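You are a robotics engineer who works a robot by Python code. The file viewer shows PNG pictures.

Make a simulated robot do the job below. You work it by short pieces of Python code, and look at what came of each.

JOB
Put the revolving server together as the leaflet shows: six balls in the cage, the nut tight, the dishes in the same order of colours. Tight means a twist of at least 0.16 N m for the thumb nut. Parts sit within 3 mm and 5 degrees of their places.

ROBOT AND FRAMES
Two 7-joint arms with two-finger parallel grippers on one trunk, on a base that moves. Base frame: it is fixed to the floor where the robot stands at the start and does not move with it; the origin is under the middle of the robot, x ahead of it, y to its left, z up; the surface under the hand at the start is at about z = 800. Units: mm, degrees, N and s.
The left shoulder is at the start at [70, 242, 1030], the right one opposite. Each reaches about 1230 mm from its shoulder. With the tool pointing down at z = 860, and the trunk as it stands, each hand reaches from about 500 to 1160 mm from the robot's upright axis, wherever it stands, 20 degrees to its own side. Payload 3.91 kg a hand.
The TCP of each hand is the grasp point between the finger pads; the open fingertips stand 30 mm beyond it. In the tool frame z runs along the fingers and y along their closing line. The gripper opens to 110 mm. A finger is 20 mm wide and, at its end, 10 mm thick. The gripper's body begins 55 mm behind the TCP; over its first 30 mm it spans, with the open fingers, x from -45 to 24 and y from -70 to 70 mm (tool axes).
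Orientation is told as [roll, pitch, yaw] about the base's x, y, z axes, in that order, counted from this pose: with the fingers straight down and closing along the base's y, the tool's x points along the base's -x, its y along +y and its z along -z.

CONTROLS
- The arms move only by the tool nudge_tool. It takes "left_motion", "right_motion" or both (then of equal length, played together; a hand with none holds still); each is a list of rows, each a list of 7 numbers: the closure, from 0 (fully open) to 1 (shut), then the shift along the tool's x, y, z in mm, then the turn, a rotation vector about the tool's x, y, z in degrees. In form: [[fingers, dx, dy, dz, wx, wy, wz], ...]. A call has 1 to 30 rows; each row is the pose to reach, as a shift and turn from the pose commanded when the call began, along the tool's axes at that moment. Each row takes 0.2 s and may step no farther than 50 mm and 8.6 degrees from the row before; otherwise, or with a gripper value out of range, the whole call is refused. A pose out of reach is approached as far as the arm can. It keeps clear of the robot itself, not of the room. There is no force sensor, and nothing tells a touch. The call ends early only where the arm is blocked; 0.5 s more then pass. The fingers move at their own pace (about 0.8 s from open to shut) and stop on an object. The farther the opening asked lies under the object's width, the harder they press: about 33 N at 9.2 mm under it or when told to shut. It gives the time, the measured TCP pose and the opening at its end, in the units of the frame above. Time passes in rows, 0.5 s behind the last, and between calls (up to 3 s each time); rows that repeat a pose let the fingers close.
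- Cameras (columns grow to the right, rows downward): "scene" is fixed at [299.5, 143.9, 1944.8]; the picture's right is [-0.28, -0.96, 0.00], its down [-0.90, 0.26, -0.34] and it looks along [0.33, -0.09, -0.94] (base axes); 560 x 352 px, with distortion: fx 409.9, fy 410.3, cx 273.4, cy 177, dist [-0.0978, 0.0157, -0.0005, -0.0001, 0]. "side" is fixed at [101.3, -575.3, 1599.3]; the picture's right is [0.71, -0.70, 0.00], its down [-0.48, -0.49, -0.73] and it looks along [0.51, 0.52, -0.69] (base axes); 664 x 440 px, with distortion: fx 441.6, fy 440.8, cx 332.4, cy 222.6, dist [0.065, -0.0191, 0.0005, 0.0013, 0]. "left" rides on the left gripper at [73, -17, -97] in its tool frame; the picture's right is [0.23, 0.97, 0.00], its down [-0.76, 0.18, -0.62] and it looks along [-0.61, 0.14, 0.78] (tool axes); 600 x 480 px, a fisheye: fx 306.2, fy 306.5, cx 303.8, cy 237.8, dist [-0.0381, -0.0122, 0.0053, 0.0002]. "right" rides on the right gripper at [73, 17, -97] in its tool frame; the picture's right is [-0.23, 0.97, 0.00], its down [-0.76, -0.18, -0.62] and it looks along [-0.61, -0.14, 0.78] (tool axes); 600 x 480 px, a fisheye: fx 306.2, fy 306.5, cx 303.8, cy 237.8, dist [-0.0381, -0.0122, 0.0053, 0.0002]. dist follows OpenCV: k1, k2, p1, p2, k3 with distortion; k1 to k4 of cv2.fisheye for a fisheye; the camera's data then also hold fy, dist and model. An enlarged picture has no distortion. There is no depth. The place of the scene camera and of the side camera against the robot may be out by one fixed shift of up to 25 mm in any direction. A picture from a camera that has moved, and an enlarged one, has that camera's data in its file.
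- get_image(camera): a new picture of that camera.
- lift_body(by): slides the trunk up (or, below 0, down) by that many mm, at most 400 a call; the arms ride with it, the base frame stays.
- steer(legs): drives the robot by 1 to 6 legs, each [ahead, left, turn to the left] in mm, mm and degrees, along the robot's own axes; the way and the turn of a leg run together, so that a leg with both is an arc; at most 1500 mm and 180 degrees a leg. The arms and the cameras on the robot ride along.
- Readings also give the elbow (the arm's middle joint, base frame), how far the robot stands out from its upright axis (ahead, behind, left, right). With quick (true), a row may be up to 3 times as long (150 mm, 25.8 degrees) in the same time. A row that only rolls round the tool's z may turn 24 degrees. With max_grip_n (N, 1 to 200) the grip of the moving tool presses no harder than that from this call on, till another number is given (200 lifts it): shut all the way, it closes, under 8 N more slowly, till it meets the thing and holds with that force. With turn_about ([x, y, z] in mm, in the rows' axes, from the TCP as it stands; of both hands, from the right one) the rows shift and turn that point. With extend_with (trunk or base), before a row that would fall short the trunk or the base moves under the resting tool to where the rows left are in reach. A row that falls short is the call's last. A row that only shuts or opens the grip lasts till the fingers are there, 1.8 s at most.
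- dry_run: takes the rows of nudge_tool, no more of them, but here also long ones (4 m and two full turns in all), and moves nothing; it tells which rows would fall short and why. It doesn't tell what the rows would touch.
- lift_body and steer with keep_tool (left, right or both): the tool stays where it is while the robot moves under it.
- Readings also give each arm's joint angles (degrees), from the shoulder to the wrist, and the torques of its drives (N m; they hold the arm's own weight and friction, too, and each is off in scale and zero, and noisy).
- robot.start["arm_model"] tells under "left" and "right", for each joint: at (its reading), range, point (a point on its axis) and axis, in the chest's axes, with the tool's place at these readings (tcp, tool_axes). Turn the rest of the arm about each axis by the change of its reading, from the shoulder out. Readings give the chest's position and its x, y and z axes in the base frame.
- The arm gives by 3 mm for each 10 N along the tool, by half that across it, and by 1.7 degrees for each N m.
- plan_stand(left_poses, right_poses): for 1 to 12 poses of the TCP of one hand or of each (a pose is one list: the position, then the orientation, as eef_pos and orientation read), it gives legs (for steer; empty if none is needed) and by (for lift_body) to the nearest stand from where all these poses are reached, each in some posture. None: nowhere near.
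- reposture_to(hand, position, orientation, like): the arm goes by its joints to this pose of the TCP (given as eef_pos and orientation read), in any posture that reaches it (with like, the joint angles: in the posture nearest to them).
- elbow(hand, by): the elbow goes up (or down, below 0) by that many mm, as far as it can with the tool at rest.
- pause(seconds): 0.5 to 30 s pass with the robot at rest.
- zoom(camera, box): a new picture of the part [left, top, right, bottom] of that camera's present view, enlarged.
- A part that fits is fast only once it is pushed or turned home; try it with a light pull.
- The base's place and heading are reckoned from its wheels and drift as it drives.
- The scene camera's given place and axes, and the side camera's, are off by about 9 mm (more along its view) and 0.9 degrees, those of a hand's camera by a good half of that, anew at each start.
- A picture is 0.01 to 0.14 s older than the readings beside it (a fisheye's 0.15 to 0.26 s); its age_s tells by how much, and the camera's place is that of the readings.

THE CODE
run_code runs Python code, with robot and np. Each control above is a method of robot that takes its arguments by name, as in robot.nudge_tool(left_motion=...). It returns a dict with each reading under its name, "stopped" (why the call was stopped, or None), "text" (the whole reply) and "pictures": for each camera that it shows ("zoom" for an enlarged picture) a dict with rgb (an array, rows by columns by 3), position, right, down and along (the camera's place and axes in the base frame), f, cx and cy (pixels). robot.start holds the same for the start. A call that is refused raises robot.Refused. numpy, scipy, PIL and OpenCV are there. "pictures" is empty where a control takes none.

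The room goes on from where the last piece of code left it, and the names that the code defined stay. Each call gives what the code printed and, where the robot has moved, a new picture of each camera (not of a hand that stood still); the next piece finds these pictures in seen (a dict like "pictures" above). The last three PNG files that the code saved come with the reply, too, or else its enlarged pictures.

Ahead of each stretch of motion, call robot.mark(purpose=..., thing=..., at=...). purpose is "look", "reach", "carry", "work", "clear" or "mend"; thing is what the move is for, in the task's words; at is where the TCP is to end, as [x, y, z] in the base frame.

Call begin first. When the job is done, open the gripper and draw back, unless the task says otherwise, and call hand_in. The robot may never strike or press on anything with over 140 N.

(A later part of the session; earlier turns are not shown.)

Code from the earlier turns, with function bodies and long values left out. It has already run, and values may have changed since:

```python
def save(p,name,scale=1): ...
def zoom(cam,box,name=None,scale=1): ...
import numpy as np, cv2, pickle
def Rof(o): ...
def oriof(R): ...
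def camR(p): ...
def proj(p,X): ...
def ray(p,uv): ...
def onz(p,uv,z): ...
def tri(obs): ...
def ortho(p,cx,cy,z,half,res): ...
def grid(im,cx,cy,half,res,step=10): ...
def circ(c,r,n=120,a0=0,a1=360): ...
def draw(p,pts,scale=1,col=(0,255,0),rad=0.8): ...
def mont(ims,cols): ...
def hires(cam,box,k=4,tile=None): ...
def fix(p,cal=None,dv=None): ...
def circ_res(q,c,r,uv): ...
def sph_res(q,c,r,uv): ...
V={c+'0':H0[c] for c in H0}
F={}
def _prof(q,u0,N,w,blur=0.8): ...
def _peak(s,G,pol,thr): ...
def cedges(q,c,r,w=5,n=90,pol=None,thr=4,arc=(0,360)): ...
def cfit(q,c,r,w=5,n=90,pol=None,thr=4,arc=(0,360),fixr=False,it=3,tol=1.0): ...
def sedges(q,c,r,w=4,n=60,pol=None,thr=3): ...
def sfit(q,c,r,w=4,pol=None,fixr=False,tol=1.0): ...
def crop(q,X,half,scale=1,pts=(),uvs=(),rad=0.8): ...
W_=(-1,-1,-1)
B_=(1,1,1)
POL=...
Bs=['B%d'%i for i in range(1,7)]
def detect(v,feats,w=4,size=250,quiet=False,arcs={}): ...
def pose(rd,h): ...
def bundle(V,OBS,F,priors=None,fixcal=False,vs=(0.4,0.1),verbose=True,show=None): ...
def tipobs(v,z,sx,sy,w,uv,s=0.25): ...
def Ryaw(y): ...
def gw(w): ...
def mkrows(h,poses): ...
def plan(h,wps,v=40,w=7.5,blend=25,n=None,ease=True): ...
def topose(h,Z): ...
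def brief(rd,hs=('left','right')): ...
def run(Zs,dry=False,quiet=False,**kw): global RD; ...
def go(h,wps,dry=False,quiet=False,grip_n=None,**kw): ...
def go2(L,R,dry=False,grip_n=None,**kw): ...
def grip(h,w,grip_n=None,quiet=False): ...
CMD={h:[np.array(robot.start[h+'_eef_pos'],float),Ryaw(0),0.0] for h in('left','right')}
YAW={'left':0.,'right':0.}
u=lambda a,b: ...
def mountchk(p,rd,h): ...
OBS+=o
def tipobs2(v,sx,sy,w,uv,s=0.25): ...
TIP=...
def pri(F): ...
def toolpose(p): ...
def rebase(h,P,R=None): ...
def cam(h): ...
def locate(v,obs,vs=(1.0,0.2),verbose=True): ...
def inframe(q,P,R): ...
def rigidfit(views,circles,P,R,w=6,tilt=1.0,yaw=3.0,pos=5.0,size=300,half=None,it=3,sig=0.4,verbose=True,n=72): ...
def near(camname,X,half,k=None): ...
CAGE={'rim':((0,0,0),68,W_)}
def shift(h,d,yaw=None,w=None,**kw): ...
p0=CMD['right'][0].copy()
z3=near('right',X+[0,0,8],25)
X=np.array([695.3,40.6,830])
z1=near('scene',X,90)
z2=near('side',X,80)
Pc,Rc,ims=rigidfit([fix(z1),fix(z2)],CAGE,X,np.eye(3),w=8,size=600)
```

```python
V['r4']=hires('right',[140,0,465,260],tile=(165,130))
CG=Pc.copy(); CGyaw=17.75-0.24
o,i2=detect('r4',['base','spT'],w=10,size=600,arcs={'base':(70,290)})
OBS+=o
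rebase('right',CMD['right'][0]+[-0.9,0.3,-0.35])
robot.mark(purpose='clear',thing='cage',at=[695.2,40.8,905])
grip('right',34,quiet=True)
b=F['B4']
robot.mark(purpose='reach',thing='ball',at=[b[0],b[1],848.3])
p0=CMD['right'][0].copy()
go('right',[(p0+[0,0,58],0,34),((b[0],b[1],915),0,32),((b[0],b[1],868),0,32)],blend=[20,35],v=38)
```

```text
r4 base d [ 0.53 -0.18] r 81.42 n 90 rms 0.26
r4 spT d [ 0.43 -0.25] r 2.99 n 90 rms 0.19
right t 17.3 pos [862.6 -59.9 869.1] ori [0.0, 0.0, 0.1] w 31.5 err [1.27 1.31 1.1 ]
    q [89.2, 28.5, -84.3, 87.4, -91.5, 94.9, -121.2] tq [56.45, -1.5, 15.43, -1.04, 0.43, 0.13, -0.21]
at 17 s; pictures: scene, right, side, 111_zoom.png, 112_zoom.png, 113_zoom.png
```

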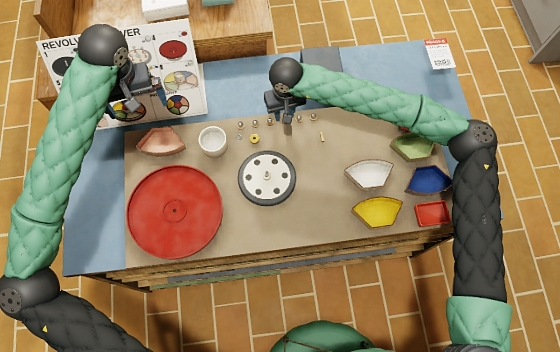

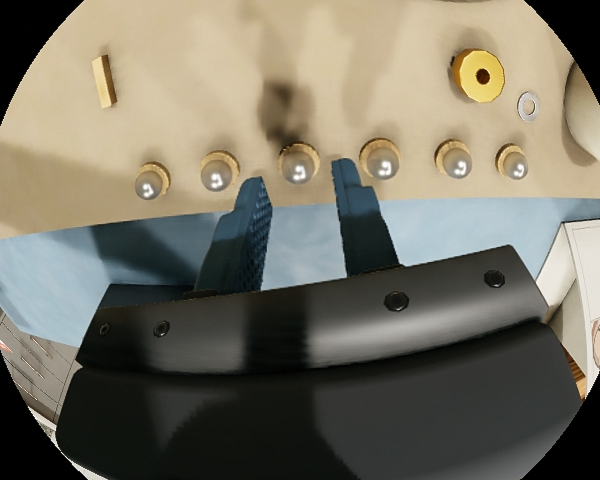

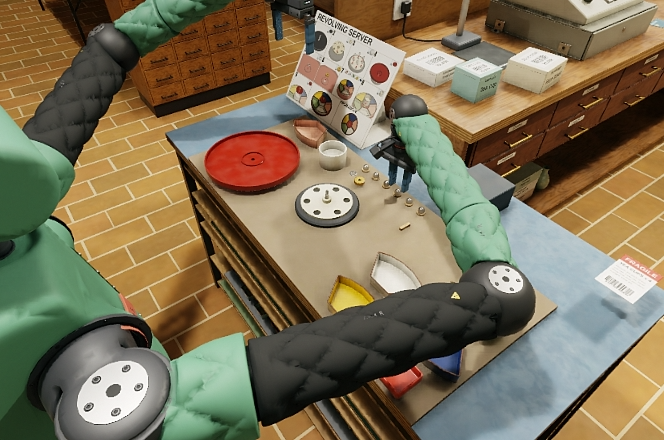

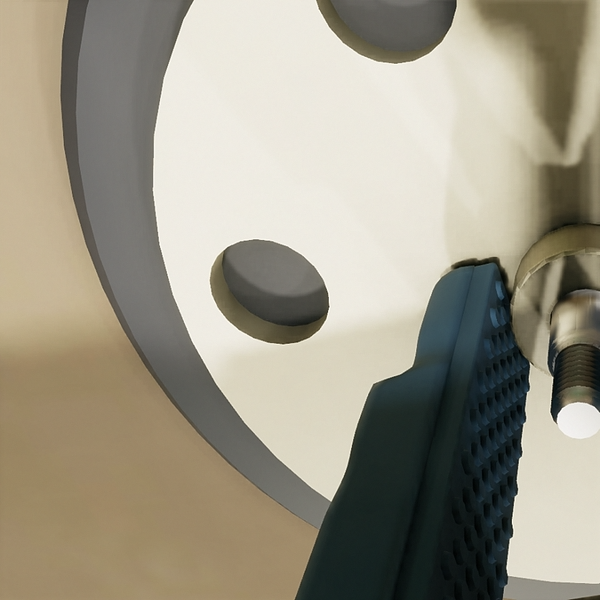

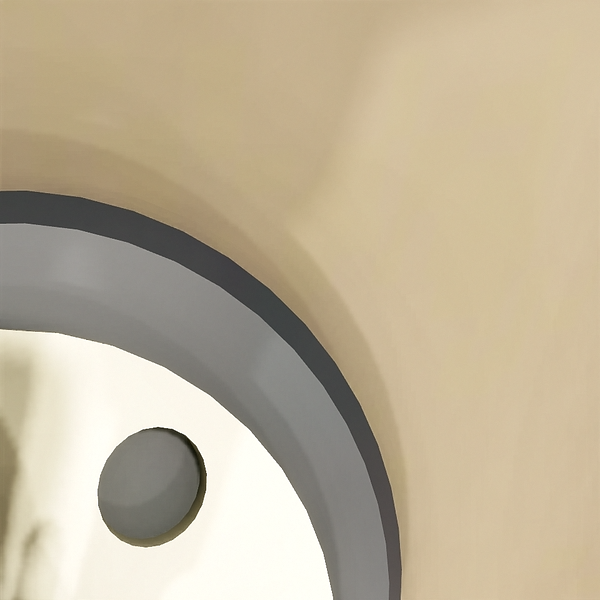

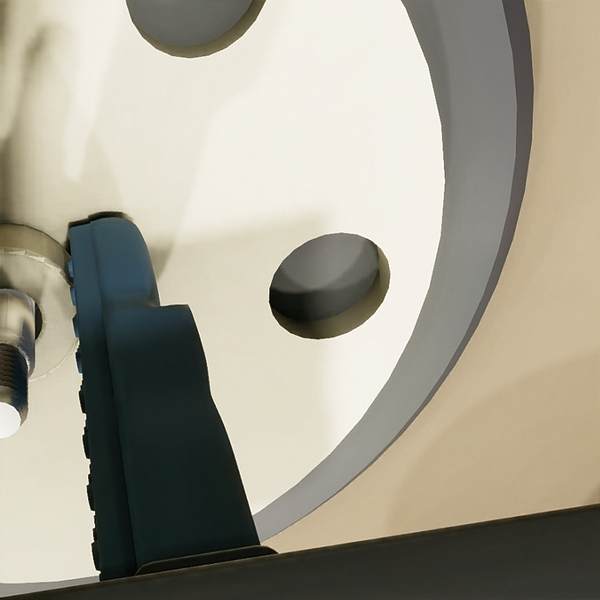

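```python
V['r5']=hires('right',[120,30,560,215],tile=(110,95))
o,ims=detect('r5',Bs+['nutH','washO','washI'],w=10,size=300)
locate('r5',o)
o,ims=detect('r5',Bs+['nutH','washO','washI'],w=4,size=300)
save(mont(ims,5),'a.png')
z1=near('scene',CG,90); z2=near('side',CG,80)
CG,Rc,ims=rigidfit([fix(z1),fix(z2)],CAGE,CG,np.eye(3),w=8,size=600)
o5=[x for x in o if x[1] not in('washO','washI')]
OBS+=o5
bundle(V,OBS+TIP,F,pri,vs=(0.6,0.12),show=['tip','cage','base','spT','hubH','washO','B1','B4','B6','trayH','trayO','nutH'])
P,R=toolpose(V['r5']); print(P,oriof(R),CMD['right'][0])
save(V['r5']['rgb'][30*4:215*4,120*4:560*4],'b.png')
```

```text
r5 B1 d [-3.39 -1.85] r 9.00 n 34 rms 0.50
r5 B2 d [-1.79  0.16] r 9.00 n 9 rms 0.60
r5 B3 d [-1.92  0.06] r 9.00 n 19 rms 0.32
r5 B4 d [-2.81 -0.23] r 9.00 n 17 rms 0.40
r5 B5 d [-1.77  0.21] r 9.00 n 17 rms 0.51
r5 B6 d [-1.78  0.41] r 9.00 n 16 rms 0.51
r5 nutH d [-2.45 -1.31] r 4.28 n 58 rms 0.48
r5 washO d [-0.73 -0.06] r 8.35 n 16 rms 0.46
r5 washI d [ 0.37 -1.05] r 6.60 n 20 rms 0.53
r5 dv [ 1.64  0.59  1.33 -0.03 -0.01 -0.15] cost 234.6 tool [863.32 -59.59 868.14] [-0.05  0.1   0.  ]
r5 B1 d [-0.66 -0.68] r 9.00 n 32 rms 0.45
r5 B2 d [-0.71 -0.28] r 9.00 n 31 rms 0.60
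r5 B3 d [-0.46 -0.41] r 9.00 n 21 rms 0.54
r5 B4 d [0.29 0.2 ] r 9.00 n 17 rms 0.53
r5 B5 d [0.23 0.08] r 9.00 n 17 rms 0.42
r5 B6 d [ 0.07 -0.12] r 9.00 n 16 rms 0.50
r5 nutH d [-0.38 -0.12] r 4.38 n 71 rms 0.45
r5 washO d [-0.59 -0.24] r 9.94 n 80 rms 0.28
r5 washI d [-0.69 -0.43] r 5.42 n 86 rms 0.30
  inliers 504 / 504 rms 0.12
  inliers 504 / 504 rms 0.13
P [694.87  41.06 829.77] rot [ 0.04 -0.04 -0.24]
cost 61.491803629000096 prior 17.822793530900512
scene [12.91  0.79  8.64  0.23 -0.19 -0.23] +- [2.16 2.72 1.21 0.13 0.1  0.07]
side [ 4.14 13.94 -6.1  -0.82  0.15 -0.03] +- [1.87 1.81 1.17 0.08 0.09 0.07]
left [ 1.72 -2.01 -4.49  0.38  0.24  0.39] +- [0.43 0.53 0.8  0.17 0.14 0.09]
right [ 2.56  3.39  0.87  0.05 -0.31 -0.09] +- [0.25 0.39 0.83 0.1  0.09 0.07]
left0 [-0.56  0.15  0.15  0.06  0.09 -0.01]
r1 [ 0.57 -0.25 -0.96 -0.03  0.   -0.05]
r4 [-0.4   0.05 -0.53 -0.04  0.1  -0.  ]
r5 [ 0.94  0.27  0.9   0.1  -0.17 -0.14]
right0 [-0.54 -0.2   0.44 -0.01  0.06  0.06]
B1 [880.78  72.21 821.26   9.  ] +- [0.6  0.42 0.87 0.04]
B4 [861.17 -61.18 821.27   8.98] +- [0.56 0.39 0.88 0.04]
B6 [ 847.79 -150.3   821.26    9.  ] +- [0.56 0.4  0.87 0.04]
base [694.76  40.45 824.07  80.93] +- [0.55 0.38 0.89 0.13]
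cage [ 743.21 -259.53  817.72   67.92] +- [0.54 0.38 0.86 0.06]
hubH [ 743.21 -259.54  827.62    5.62] +- [0.54 0.38 0.87 0.03]
nutH [823.22  43.92 825.36   4.33] +- [0.57 0.37 0.88 0.04]
spT [694.76  40.44 865.47   2.97] +- [0.55 0.38 0.89 0.03]
tip [ 9.75  0.89 30.04] +- [0.1  0.24 0.39]
trayH [664.32 316.68 834.06   5.52] +- [0.72 0.47 0.99 0.13]
trayO [664.32 316.67 843.94 134.98] +- [0.72 0.47 0.97 0.11]
washO [844.95  87.9  812.96   9.67] +- [0.83 0.55 1.15 0.35]
  big left0 nutH 3.1
  big right0 nutH 3.0
[862.9  -59.68 867.88] [ 0.08 -0.06  0.01] [861.33 -61.21 868.  ]
at 17 s; pictures: a.png, b.png
```

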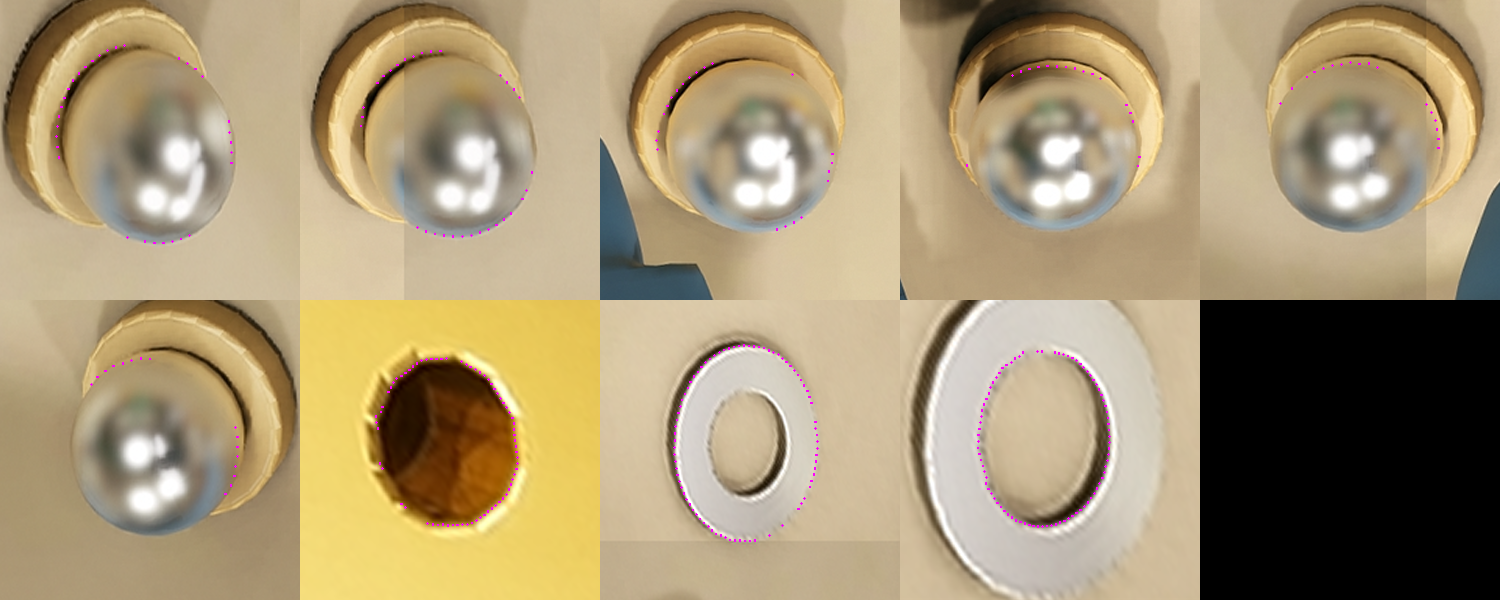

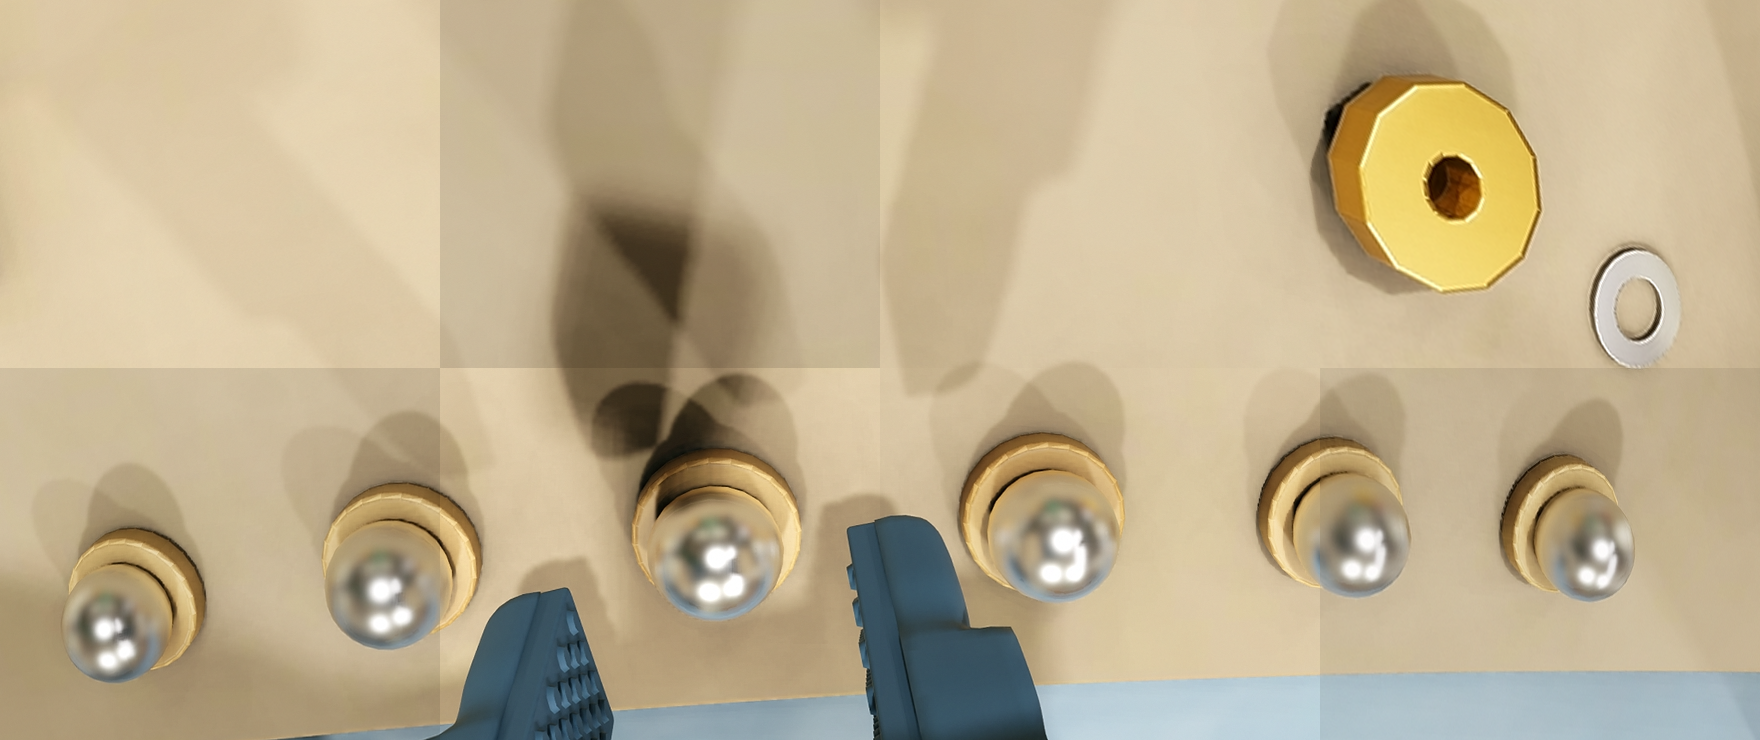

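```python
def silh(q,c,r,n=90):
    v=c-q['position']; L=np.linalg.norm(v); v=v/L; a1=np.cross(v,[0,0.01,1.]); a1/=np.linalg.norm(a1); a2=np.cross(v,a1)
    a=np.linspace(0,2*np.pi,n,endpoint=False); e=np.cos(a)[:,None]*a1+np.sin(a)[:,None]*a2; th=np.arcsin(r/L)
    return q['position']+L*(np.cos(th)*v+np.sin(th)*e)
def hough(q,c,r,kind,rng=3,step=0.15,clip=14):
    if 'fl' not in q: q['fl']=cv2.GaussianBlur(q['rgb'].astype(np.float32),(0,0),0.8)
    f=(lambda c,r:silh(q,c,r)) if kind=='s' else (lambda c,r:circ(c,r,90))
    c=np.array(c,float); u0=proj(q,f(c,r)); N=proj(q,f(c,r*1.01))-u0; N/=np.linalg.norm(N,axis=1,keepdims=True)
    Jx=proj(q,f(c+[1,0,0],r))-u0; Jy=proj(q,f(c+[0,1,0],r))-u0
    a=np.arange(-rng,rng+1e-6,step); dx,dy=[m.ravel() for m in np.meshgrid(a,a)]
    U=u0[None]+dx[:,None,None]*Jx[None]+dy[:,None,None]*Jy[None]
    g=lambda U:cv2.remap(q['fl'],U[...,0].astype(np.float32),U[...,1].astype(np.float32),cv2.INTER_LINEAR)
    sc=np.minimum(np.linalg.norm(g(U+0.8*N)-g(U-0.8*N),axis=-1),clip).mean(1); k=sc.argmax()
    return c+[dx[k],dy[k],0],sc[k]
OBS=[o for o in OBS if o[0]!='r5']
q=fix(V['r5']); o5=[]; ims=[]
for f in Bs:
    c,s=hough(q,F[f][:3],9,'s'); uv=sedges(q,c,9,1.5,90); print(f,c-F[f][:3],s,len(uv)); o5.append(('r5',f,'s',uv,0.7)); ims.append(crop(q,c,15,300,uvs=[uv]))
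o,i2=detect('r5',['washO','washI'],w=4,size=300)
save(mont(ims+i2,4),'a.png')
OBS+=o5+o
bundle(V,OBS+TIP,F,pri,vs=(0.6,0.12),show=['tip','cage','base','spT','hubH','washO','B1','B4','B6','trayH','trayO','nutH'])
P,R=toolpose(V['r5']); print(P,oriof(R),CMD['right'][0])
```

```text
B1 [0.3 0.6 0. ] 13.325979 71
B2 [-0.15  0.15  0.  ] 12.492094 71
B3 [0.   0.45 0.  ] 12.568545 64
B4 [-0.75  0.75  0.  ] 12.56633 67
B5 [-0.9  1.2  0. ] 13.204763 59
B6 [-0.9   1.95  0.  ] 11.710479 46
r5 washO d [-0.09  0.11] r 9.97 n 82 rms 0.34
r5 washI d [-0.19 -0.07] r 5.44 n 86 rms 0.31
cost 61.771635896006906 prior 19.24475412402737
scene [12.62  0.32  8.69  0.2  -0.18 -0.23] +- [2.16 2.72 1.21 0.13 0.1  0.07]
side [ 3.98 13.45 -5.9  -0.85  0.15 -0.01] +- [1.86 1.8  1.17 0.08 0.09 0.07]
left [ 1.71 -2.11 -4.47  0.35  0.24  0.39] +- [0.43 0.52 0.8  0.17 0.14 0.09]
right [ 2.64  3.4   0.82  0.06 -0.33 -0.16] +- [0.25 0.4  0.83 0.1  0.09 0.07]
left0 [-0.58  0.19 -0.02  0.07  0.1  -0.01]
r1 [ 0.55 -0.17 -1.14  0.   -0.   -0.1 ]
r4 [-0.41  0.06 -0.71  0.01  0.09 -0.  ]
r5 [ 1.02 -0.03  1.56 -0.04 -0.16 -0.01]
right0 [-0.57 -0.02  0.33  0.02  0.05  0.01]
B1 [880.87  72.6  821.02   8.97] +- [0.6  0.42 0.87 0.04]
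B4 [860.98 -61.14 821.01   9.01] +- [0.55 0.39 0.87 0.04]
B6 [ 847.75 -149.94  821.      9.01] +- [0.56 0.4  0.87 0.04]
base [694.75  40.56 823.91  80.94] +- [0.55 0.38 0.89 0.13]
cage [ 743.15 -259.42  817.56   67.92] +- [0.54 0.38 0.86 0.06]
hubH [ 743.14 -259.42  827.48    5.62] +- [0.54 0.38 0.86 0.03]
nutH [823.34  44.02 824.94   4.09] +- [0.57 0.38 0.88 0.08]
spT [694.75  40.56 865.31   2.97] +- [0.55 0.38 0.88 0.03]
tip [ 9.76  0.89 30.04] +- [0.1  0.24 0.39]
trayH [664.41 316.86 833.73   5.52] +- [0.72 0.47 0.98 0.13]
trayO [664.41 316.86 843.59 135.  ] +- [0.72 0.47 0.96 0.11]
washO [844.59  87.77 812.71   9.95] +- [0.65 0.53 1.01 0.12]
[862.99 -60.06 868.55] [-0.06 -0.04  0.14] [861.33 -61.21 868.  ]
at 17 s; pictures: a.png
```

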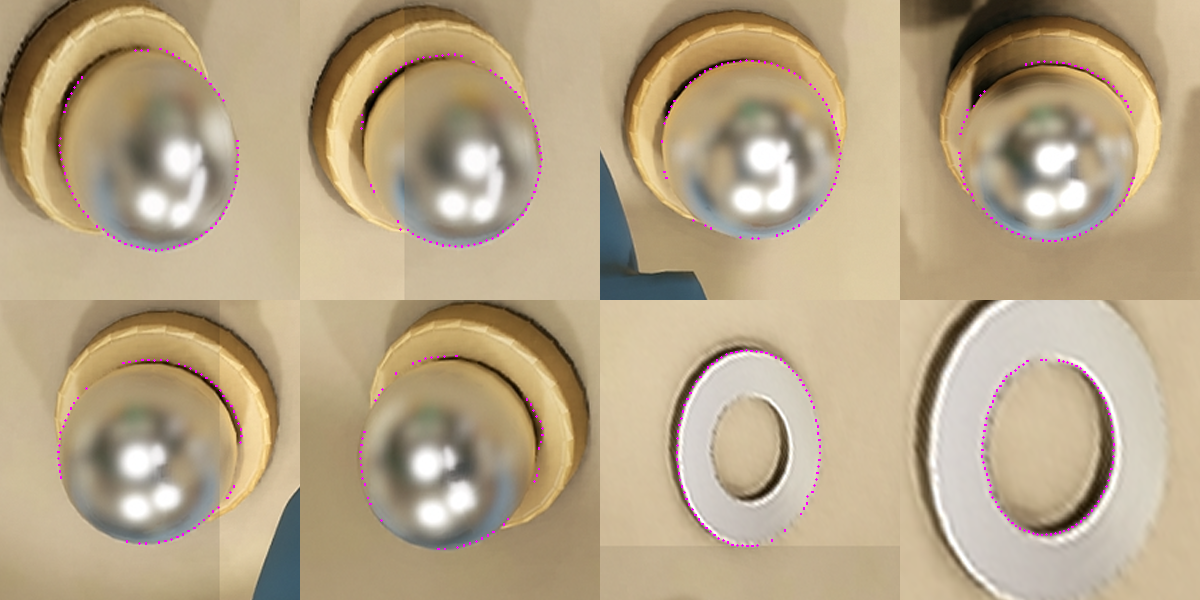

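```python
z1=near('scene',CG,90); z2=near('side',CG,80)
CG,Rc,ims=rigidfit([fix(z1),fix(z2)],CAGE,CG,np.eye(3),w=8,size=600)
def hole(k): return CG+Rc@np.array(CAGE['H%d'%k][0])
print([hole(k) for k in range(1,7)])
rebase('right',CMD['right'][0]+[1.1,0.6,0.5])
b=F['B4']
go('right',[((b[0],b[1],847.7),0,28)],v=10)
grip('right',0,grip_n=15)
h=hole(4)
robot.mark(purpose='carry',thing='ball',at=[h[0],h[1],860.8])
go('right',[((b[0],b[1],905),0,None),((h[0],h[1],905),0,None),((h[0],h[1],872),0,None)],blend=[35,22],v=38)
```

```text
inliers 504 / 504 rms 0.12
  inliers 504 / 504 rms 0.12
P [694.44  41.18 829.42] rot [ 0.03  0.04 -0.23]
[array([744.03,  56.83, 829.4 ]), array([732.79,   6.06, 829.37]), array([683.2 ,  -9.59, 829.4 ]), array([644.85,  25.53, 829.45]), array([656.09,  76.3 , 829.47]), array([705.68,  91.95, 829.44])]
right t 18.6 pos [859.3 -61.  845.4] ori [-0.1, 0.1, 0.1] w 28.8 err [-1.68  0.14 -2.3 ]
    q [88.0, 28.9, -84.8, 88.2, -92.4, 93.9, -120.9] tq [55.72, -0.79, 15.21, -0.66, 0.27, 0.0, -0.33]
right t 19.6 pos [860.8 -60.8 846.1] ori [-0.2, 0.3, 0.2] w 22.9 err [-0.18  0.34 -1.6 ]
    q [88.0, 28.7, -84.8, 87.9, -92.3, 94.0, -121.2] tq [55.61, 0.04, 15.2, -1.74, 0.1, 0.16, -0.25]
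right t 22.3 pos [644.9  26.3 870.3] ori [0.0, -0.1, 0.0] w 0.1 err [ 0.05  0.77 -1.7 ]
    q [88.0, 28.5, -82.9, 114.7, -89.7, 96.1, -94.0] tq [49.06, -1.02, 14.36, -1.71, 0.39, 0.05, -0.32]
at 22 s; pictures: scene, right, side, 128_zoom.png, 129_zoom.png
```

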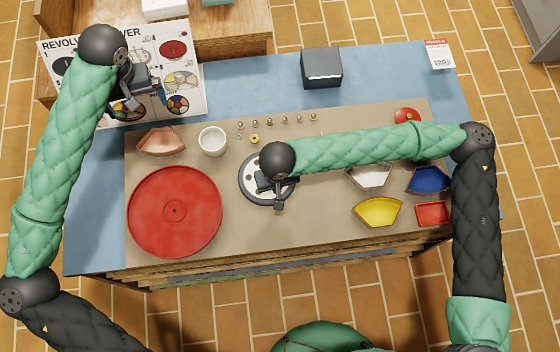

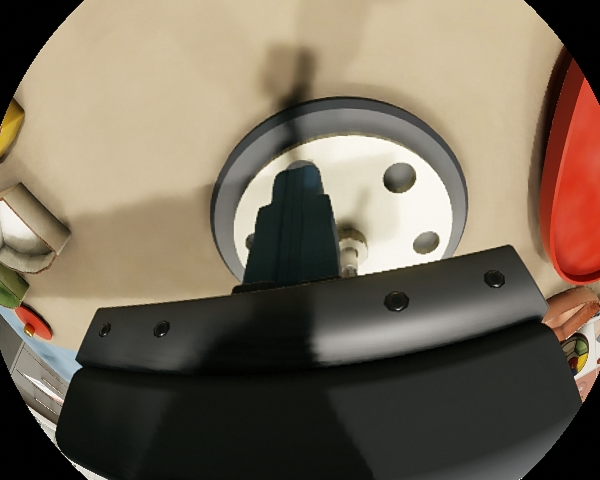

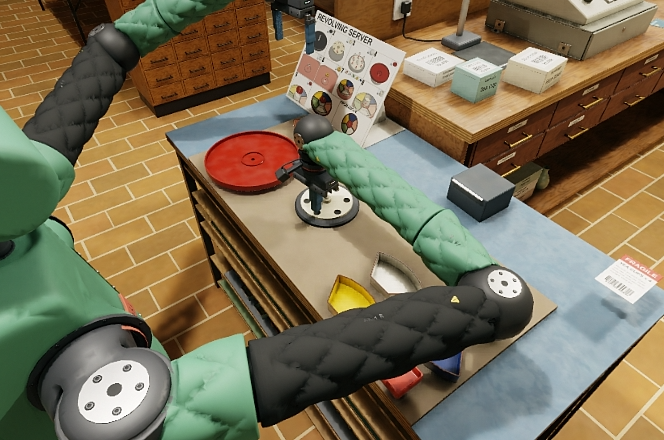

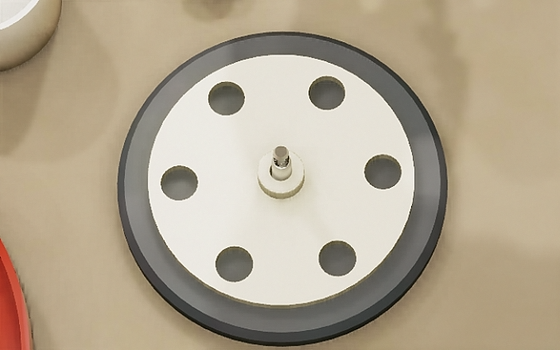

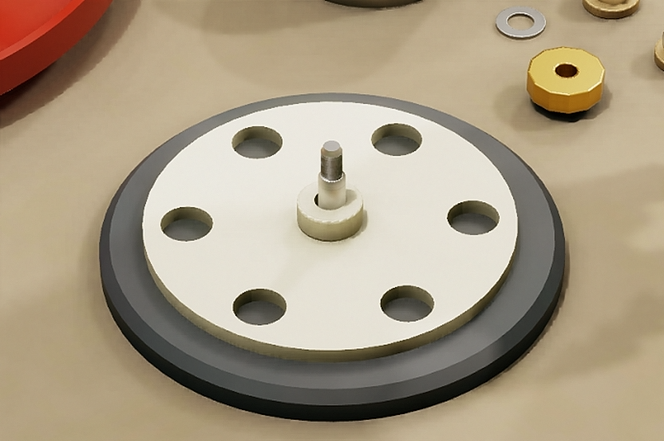

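```python
b=F['B4'][:3]
z1=near('scene',b,60); z2=near('side',b,55)
q1,q2,q5=fix(z1),fix(z2),fix(V['r5'])
ims=[]
for q in(q1,q2,q5):
    ims.append(crop(q,b-[0,0,4],18,550,pts=[circ([b[0],b[1],816.3],12,60),circ([b[0],b[1],811.3],12,60),silh(q,b,9,60)],rad=1.2))
ims+= [crop(q,b,70,550) for q in(q1,q2)]
save(mont(ims,3),'a.png')
```

```text
at 22 s; pictures: a.png
```

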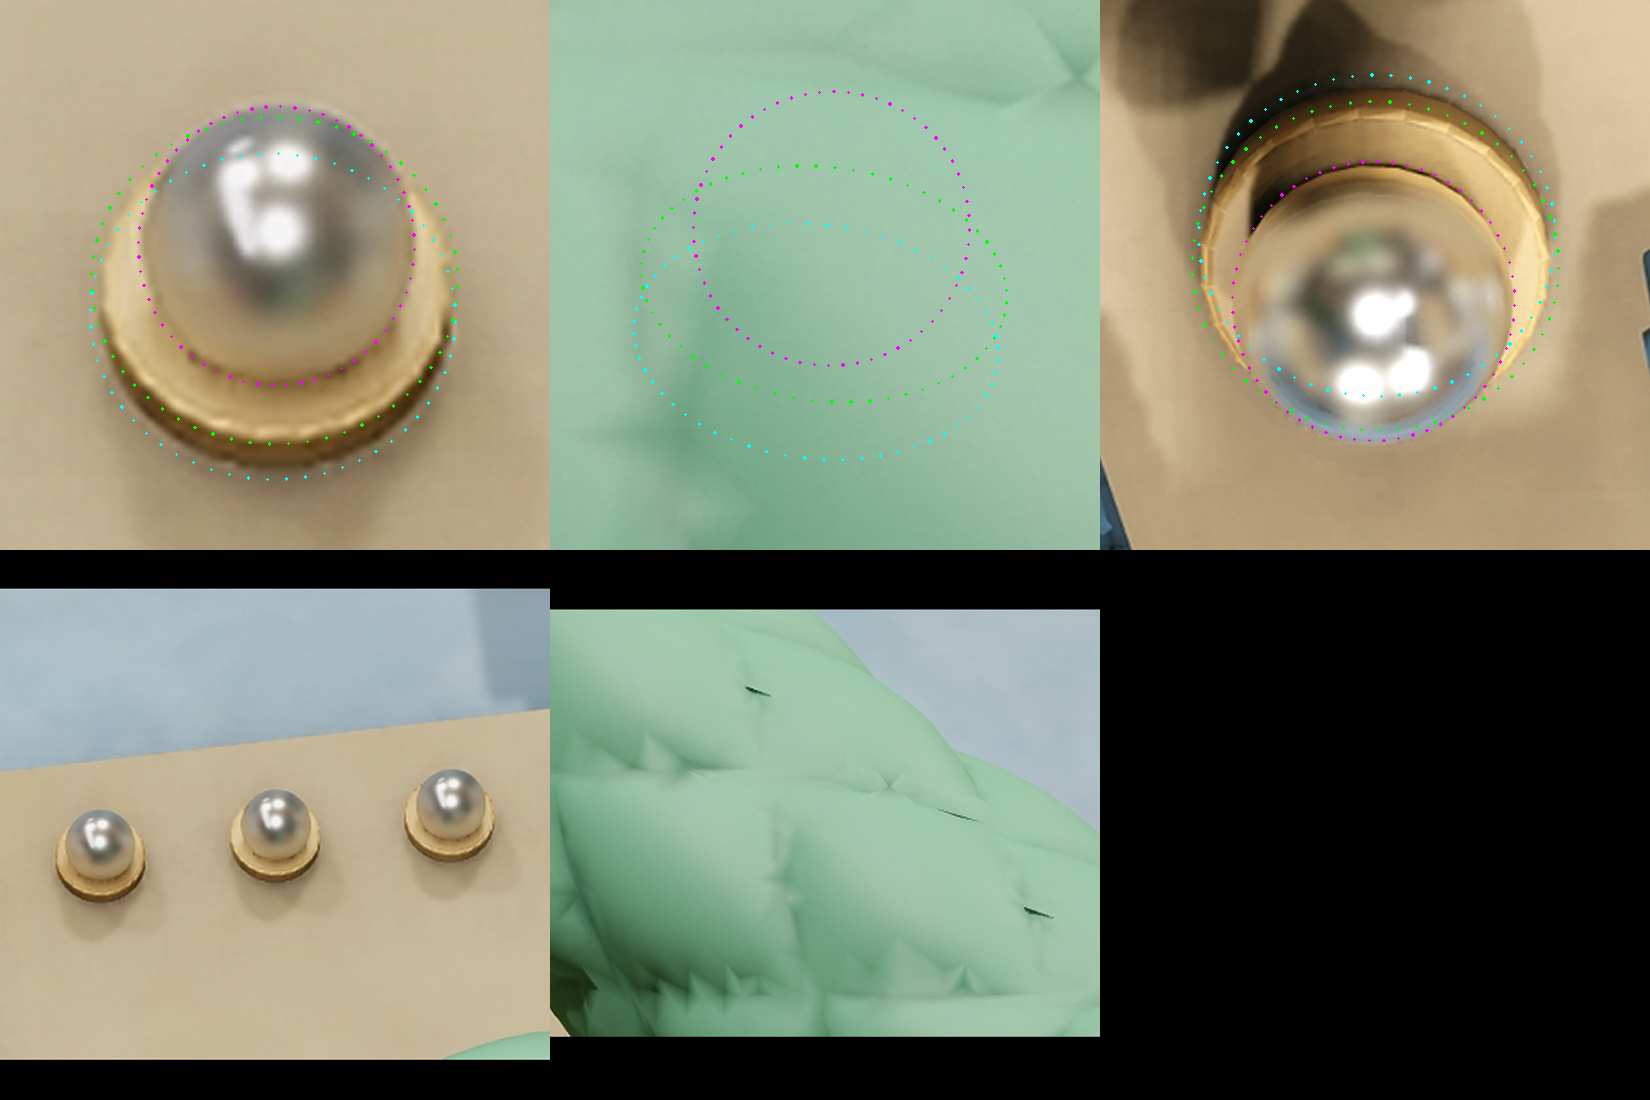

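```python
for k in range(1,7): F['C%d'%k]=np.r_[hole(k),9.5]; POL['C%d'%k]=B_
F['cage2']=np.r_[CG,68]; POL['cage2']=W_
V['r6']=hires('right',[200,85,480,275],tile=(140,190))
o,ims=detect('r6',['base','cage2','C5','C6'],w=10,size=400,arcs={'base':(70,270),'cage2':(60,250)})
P,R=locate('r6',o); print(P-CMD['right'][0])
save(mont(ims,4),'a.png')
```

```text
r6 base d [-1.2  1.2] r 79.79 n 90 rms 0.21
r6 cage2 d [-0.99  1.18] r 67.16 n 87 rms 0.31
r6 C5 d [-0.67  0.67] r 9.38 n 90 rms 0.20
r6 C6 d [-1.24  0.6 ] r 9.37 n 90 rms 0.14
r6 dv [-0.35 -0.95  1.97 -0.01  0.06 -0.09] cost 6.3 tool [643.42  25.18 872.17] [-0.02  0.02  0.13]
[-1.44 -0.35  0.17]
at 22 s; pictures: a.png
```

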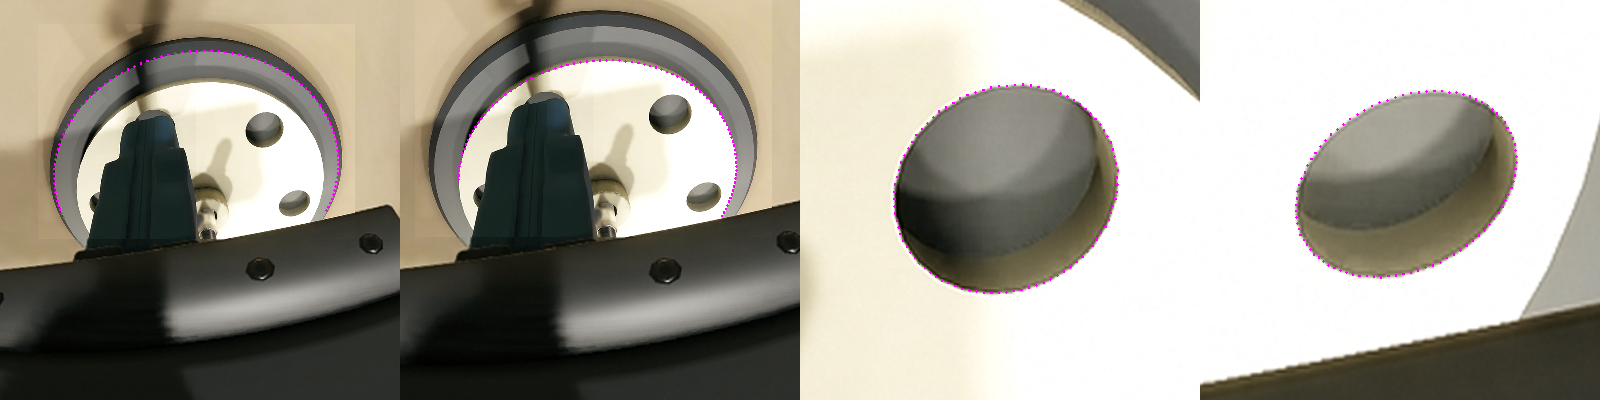

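```python
tipc=P+R@[0,0,30]
z2=near('side',tipc,22); q2=fix(z2)
def edge(a,b,n=12): return np.linspace(a,b,n)
def tipwire(P,R,w,th=10):
    L=[]
    for s in(-1,1):
        c=[np.array([x,s*y,30.]) for x,y in((10,w/2),(10,w/2+th),(-10,w/2+th),(-10,w/2))]
        for i in range(4): L.append(edge(c[i],c[(i+1)%4])); L.append(edge(c[i],c[i]-[0,0,12],7))
    return P+np.concatenate(L)@R.T
ims=[crop(q2,tipc,22,800,pts=[tipwire(P,R,0),circ(hole(4),9.5,60)],rad=1.3)]
b=F['B4'][:3]
ims.append(crop(fix(V['side0']),b-[0,0,4],18,800,pts=[circ([b[0],b[1],816.3],11.6,60),circ([b[0],b[1],811.3],11.6,60),silh(fix(V['side0']),b,9,60)],rad=1.3))
save(mont(ims,2),'a.png')
```

```text
at 22 s; pictures: a.png
```

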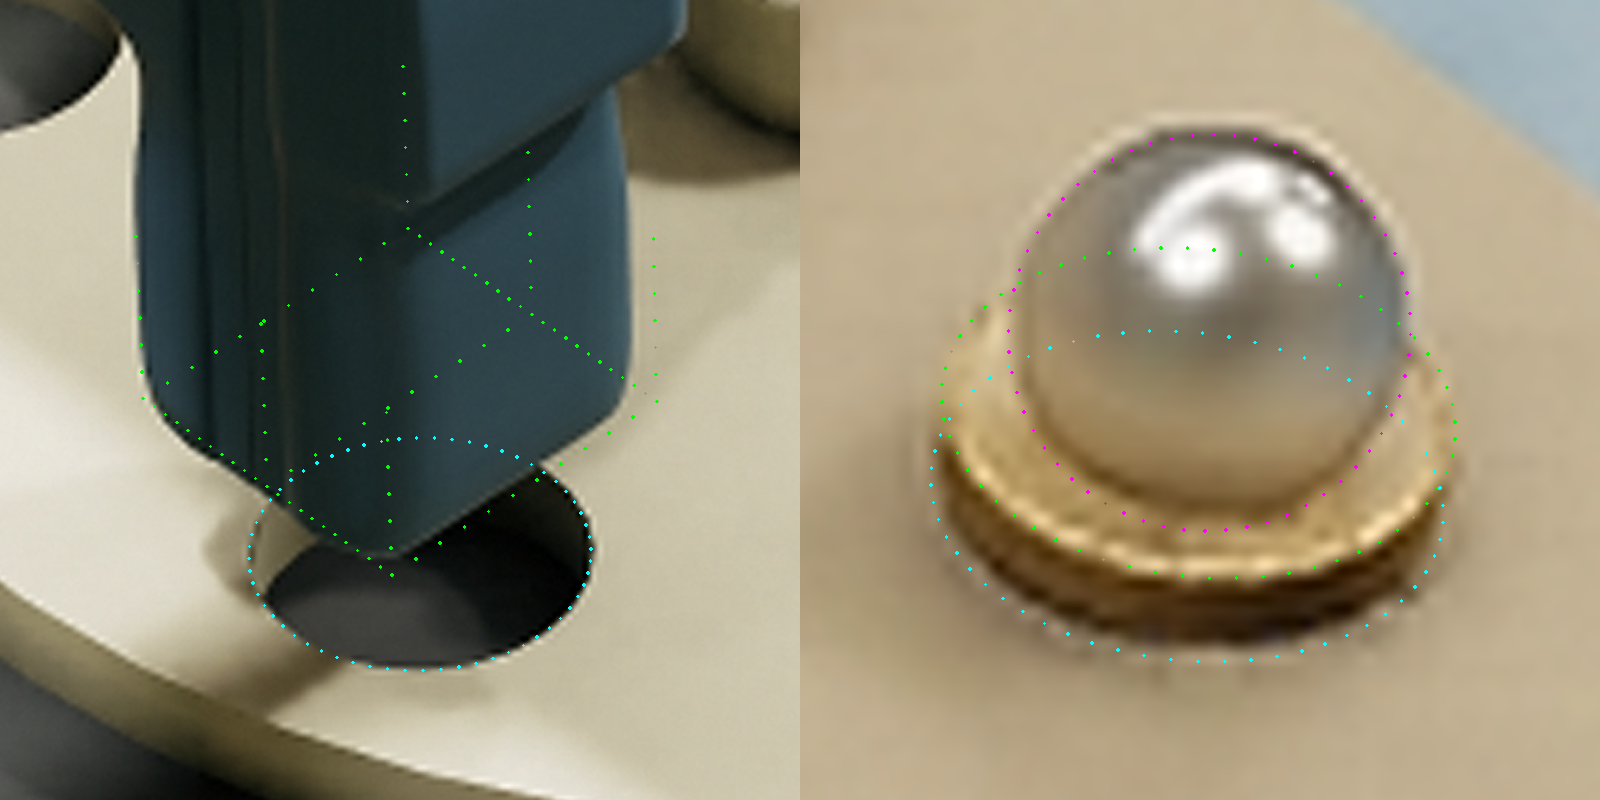

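```python
OBS=[o for o in OBS if not(o[0]=='r5' and o[1][0]=='B')]
for f in Bs: F[f][2]=821.7
b=F['B4']; p0=CMD['right'][0].copy()
robot.mark(purpose='mend',thing='ball',at=[b[0],b[1],849.5])
go('right',[((p0[0],p0[1],907),0,20),((b[0],b[1],907),0,30),((b[0],b[1],862),0,28)],blend=[18,30],v=40,quiet=True)
go('right',[((b[0],b[1],849.5),0,27)],v=8)
z2=near('side',b[:3],22); z3=near('right',b[:3],25)
save(mont([z2['rgb'],z3['rgb']],2),'a.png')
```

```text
right t 25.7 pos [861.9 -61.4 847.8] ori [-0.4, 0.3, 0.2] w 27.4 err [ 0.92 -0.26 -1.7 ]
    q [87.7, 28.7, -83.9, 87.9, -92.8, 94.9, -121.2] tq [56.27, -0.71, 15.15, -0.29, 0.26, -0.04, -0.29]
at 26 s; pictures: scene, right, side, a.png
```

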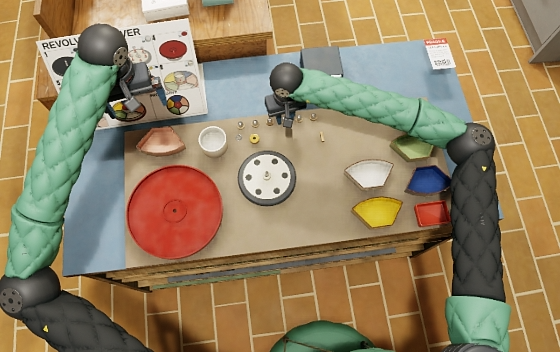

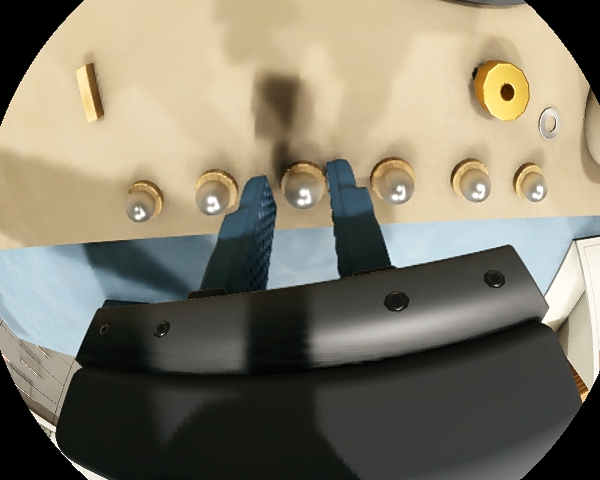

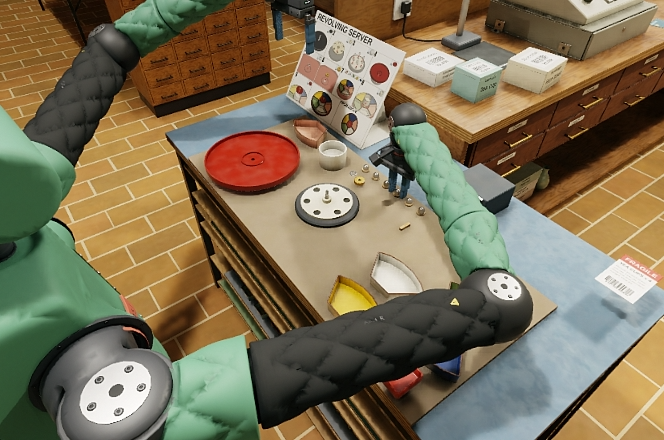

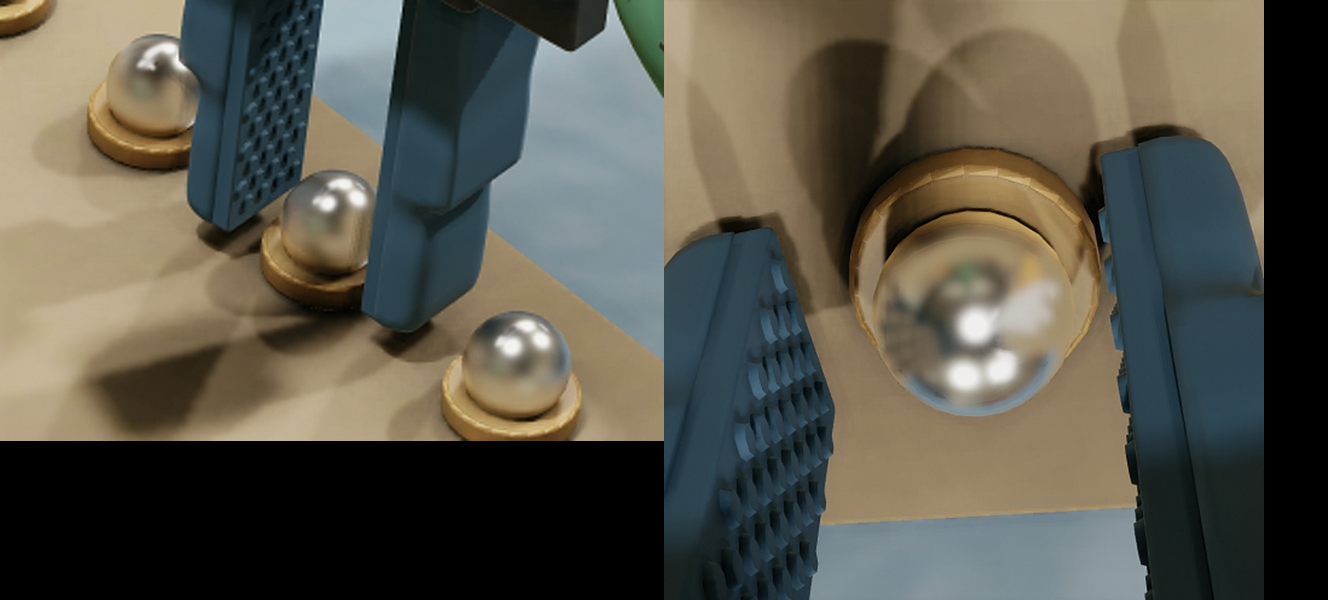

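```python
q2=fix(z2); q3=fix(z3)
# fingertip corner of the +y finger seen from the side
for zz in (816,817,818,819,820): print(zz,onz(q2,np.array([229.,232]),zz))
print('expected xy',b[0]-9.8,b[1]+13.7+0.9)
r=grip('right',0,grip_n=15)
```

```text
816 [851.66 -47.06 816.  ]
817 [850.69 -47.76 817.  ]
818 [849.71 -48.45 818.  ]
819 [848.74 -49.15 819.  ]
820 [847.77 -49.85 820.  ]
expected xy 851.1805204796045 -46.53847221035553
right t 27.1 pos [859.7 -61.7 847.7] ori [0.0, 0.1, 0.3] w 16.8 err [-1.28 -0.56 -1.8 ]
    q [87.6, 28.7, -83.8, 87.9, -92.6, 94.7, -121.3] tq [55.1, 0.25, 14.51, -0.73, 0.26, 0.12, -0.28]
at 27 s; pictures: scene, right, side
```

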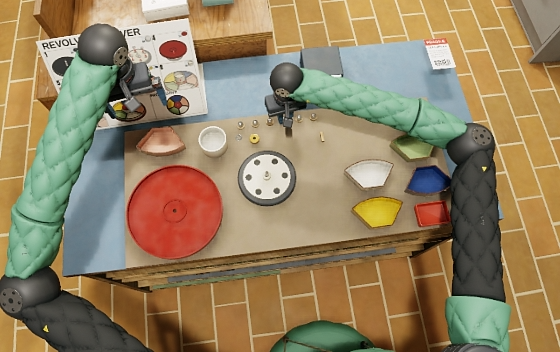

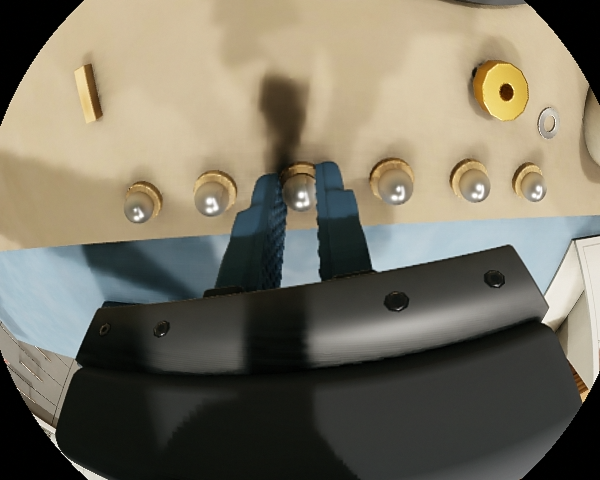

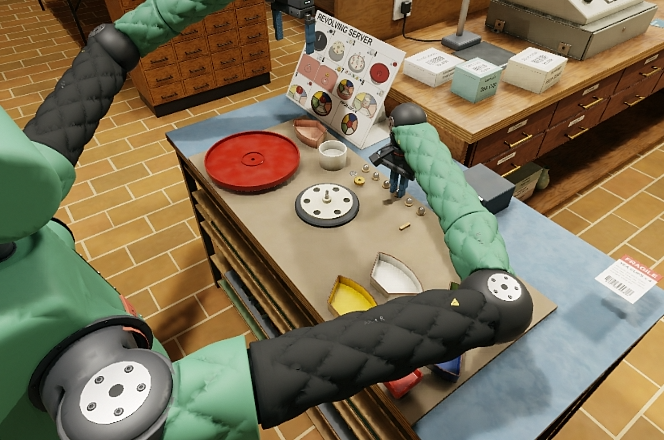

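```python
def chain(h,parts):
    """several plans joined into one list of rows"""
    keep=([c.copy() if hasattr(c,'copy') else c for c in CMD[h]],YAW[h]); Zs=[]
    for wps,kw in parts:
        Z=plan(h,wps,**kw); Zs.append(Z); CMD[h]=[Z[-1][:3].copy(),Ryaw(Z[-1][3]),Z[-1][4]]; YAW[h]=Z[-1][3]
    CMD[h],YAW[h]=keep
    return np.vstack(Zs)
def plan2(h,wps,v=40,w=7.5,blend=25,vend=4,acc=9,v0=10,n=None):
    """like plan, but with a long gentle slow-down at the end (speeds in mm a row)"""
    D=plan(h,wps,v=v,w=w,blend=blend,n=600,ease=False); D=np.vstack([np.r_[CMD[h][0],YAW[h],CMD[h][2]],D])
    c=np.maximum(np.linalg.norm(np.diff(D[:,:3],axis=0),axis=1),np.abs(np.diff(D[:,3]))*v/w)+1e-6; s=np.r_[0,np.cumsum(c)]; L=s[-1]
    prof=lambda m:np.minimum(np.minimum(v0+1.4*acc*np.arange(m),v),(vend+acc*np.arange(m)*np.minimum(1,0.35+0.2*np.arange(m)))[::-1])
    m=1
    while prof(m).sum()<L: m+=1
    if n: m=n
    t=np.cumsum(prof(m)); t=t/t[-1]*L
    return np.stack([np.interp(t,s,D[:,k]) for k in range(5)],1)
def mv(h,wps,quiet=False,dry=False,grip_n=None,**kw):
    ex={} if grip_n is None else {'max_grip_n':grip_n}
    return run({h:plan2(h,wps,**kw)},dry,quiet,**ex)
h=hole(4)+[0.8,0,0]
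robot.mark(purpose='carry',thing='ball',at=[h[0],h[1],861])
mv('right',[((b[0],b[1],908),0,None),((h[0],h[1],908),0,None),((h[0],h[1],861.2),0,None)],blend=[35,22],v=42)
z2=near('side',hole(4),25); z3=near('right',hole(4),25)
save(mont([z2['rgb'],z3['rgb']],2),'a.png')
```

```text
right t 30.1 pos [645.8  26.1 861.5] ori [-0.1, 0.1, 0.3] w 16.8 err [0.15 0.57 0.3 ]
    q [87.6, 28.6, -83.8, 114.6, -90.1, 95.4, -94.4] tq [49.16, -0.59, 14.55, -1.69, 0.37, 0.12, -0.24]
at 30 s; pictures: scene, right, side, a.png
```

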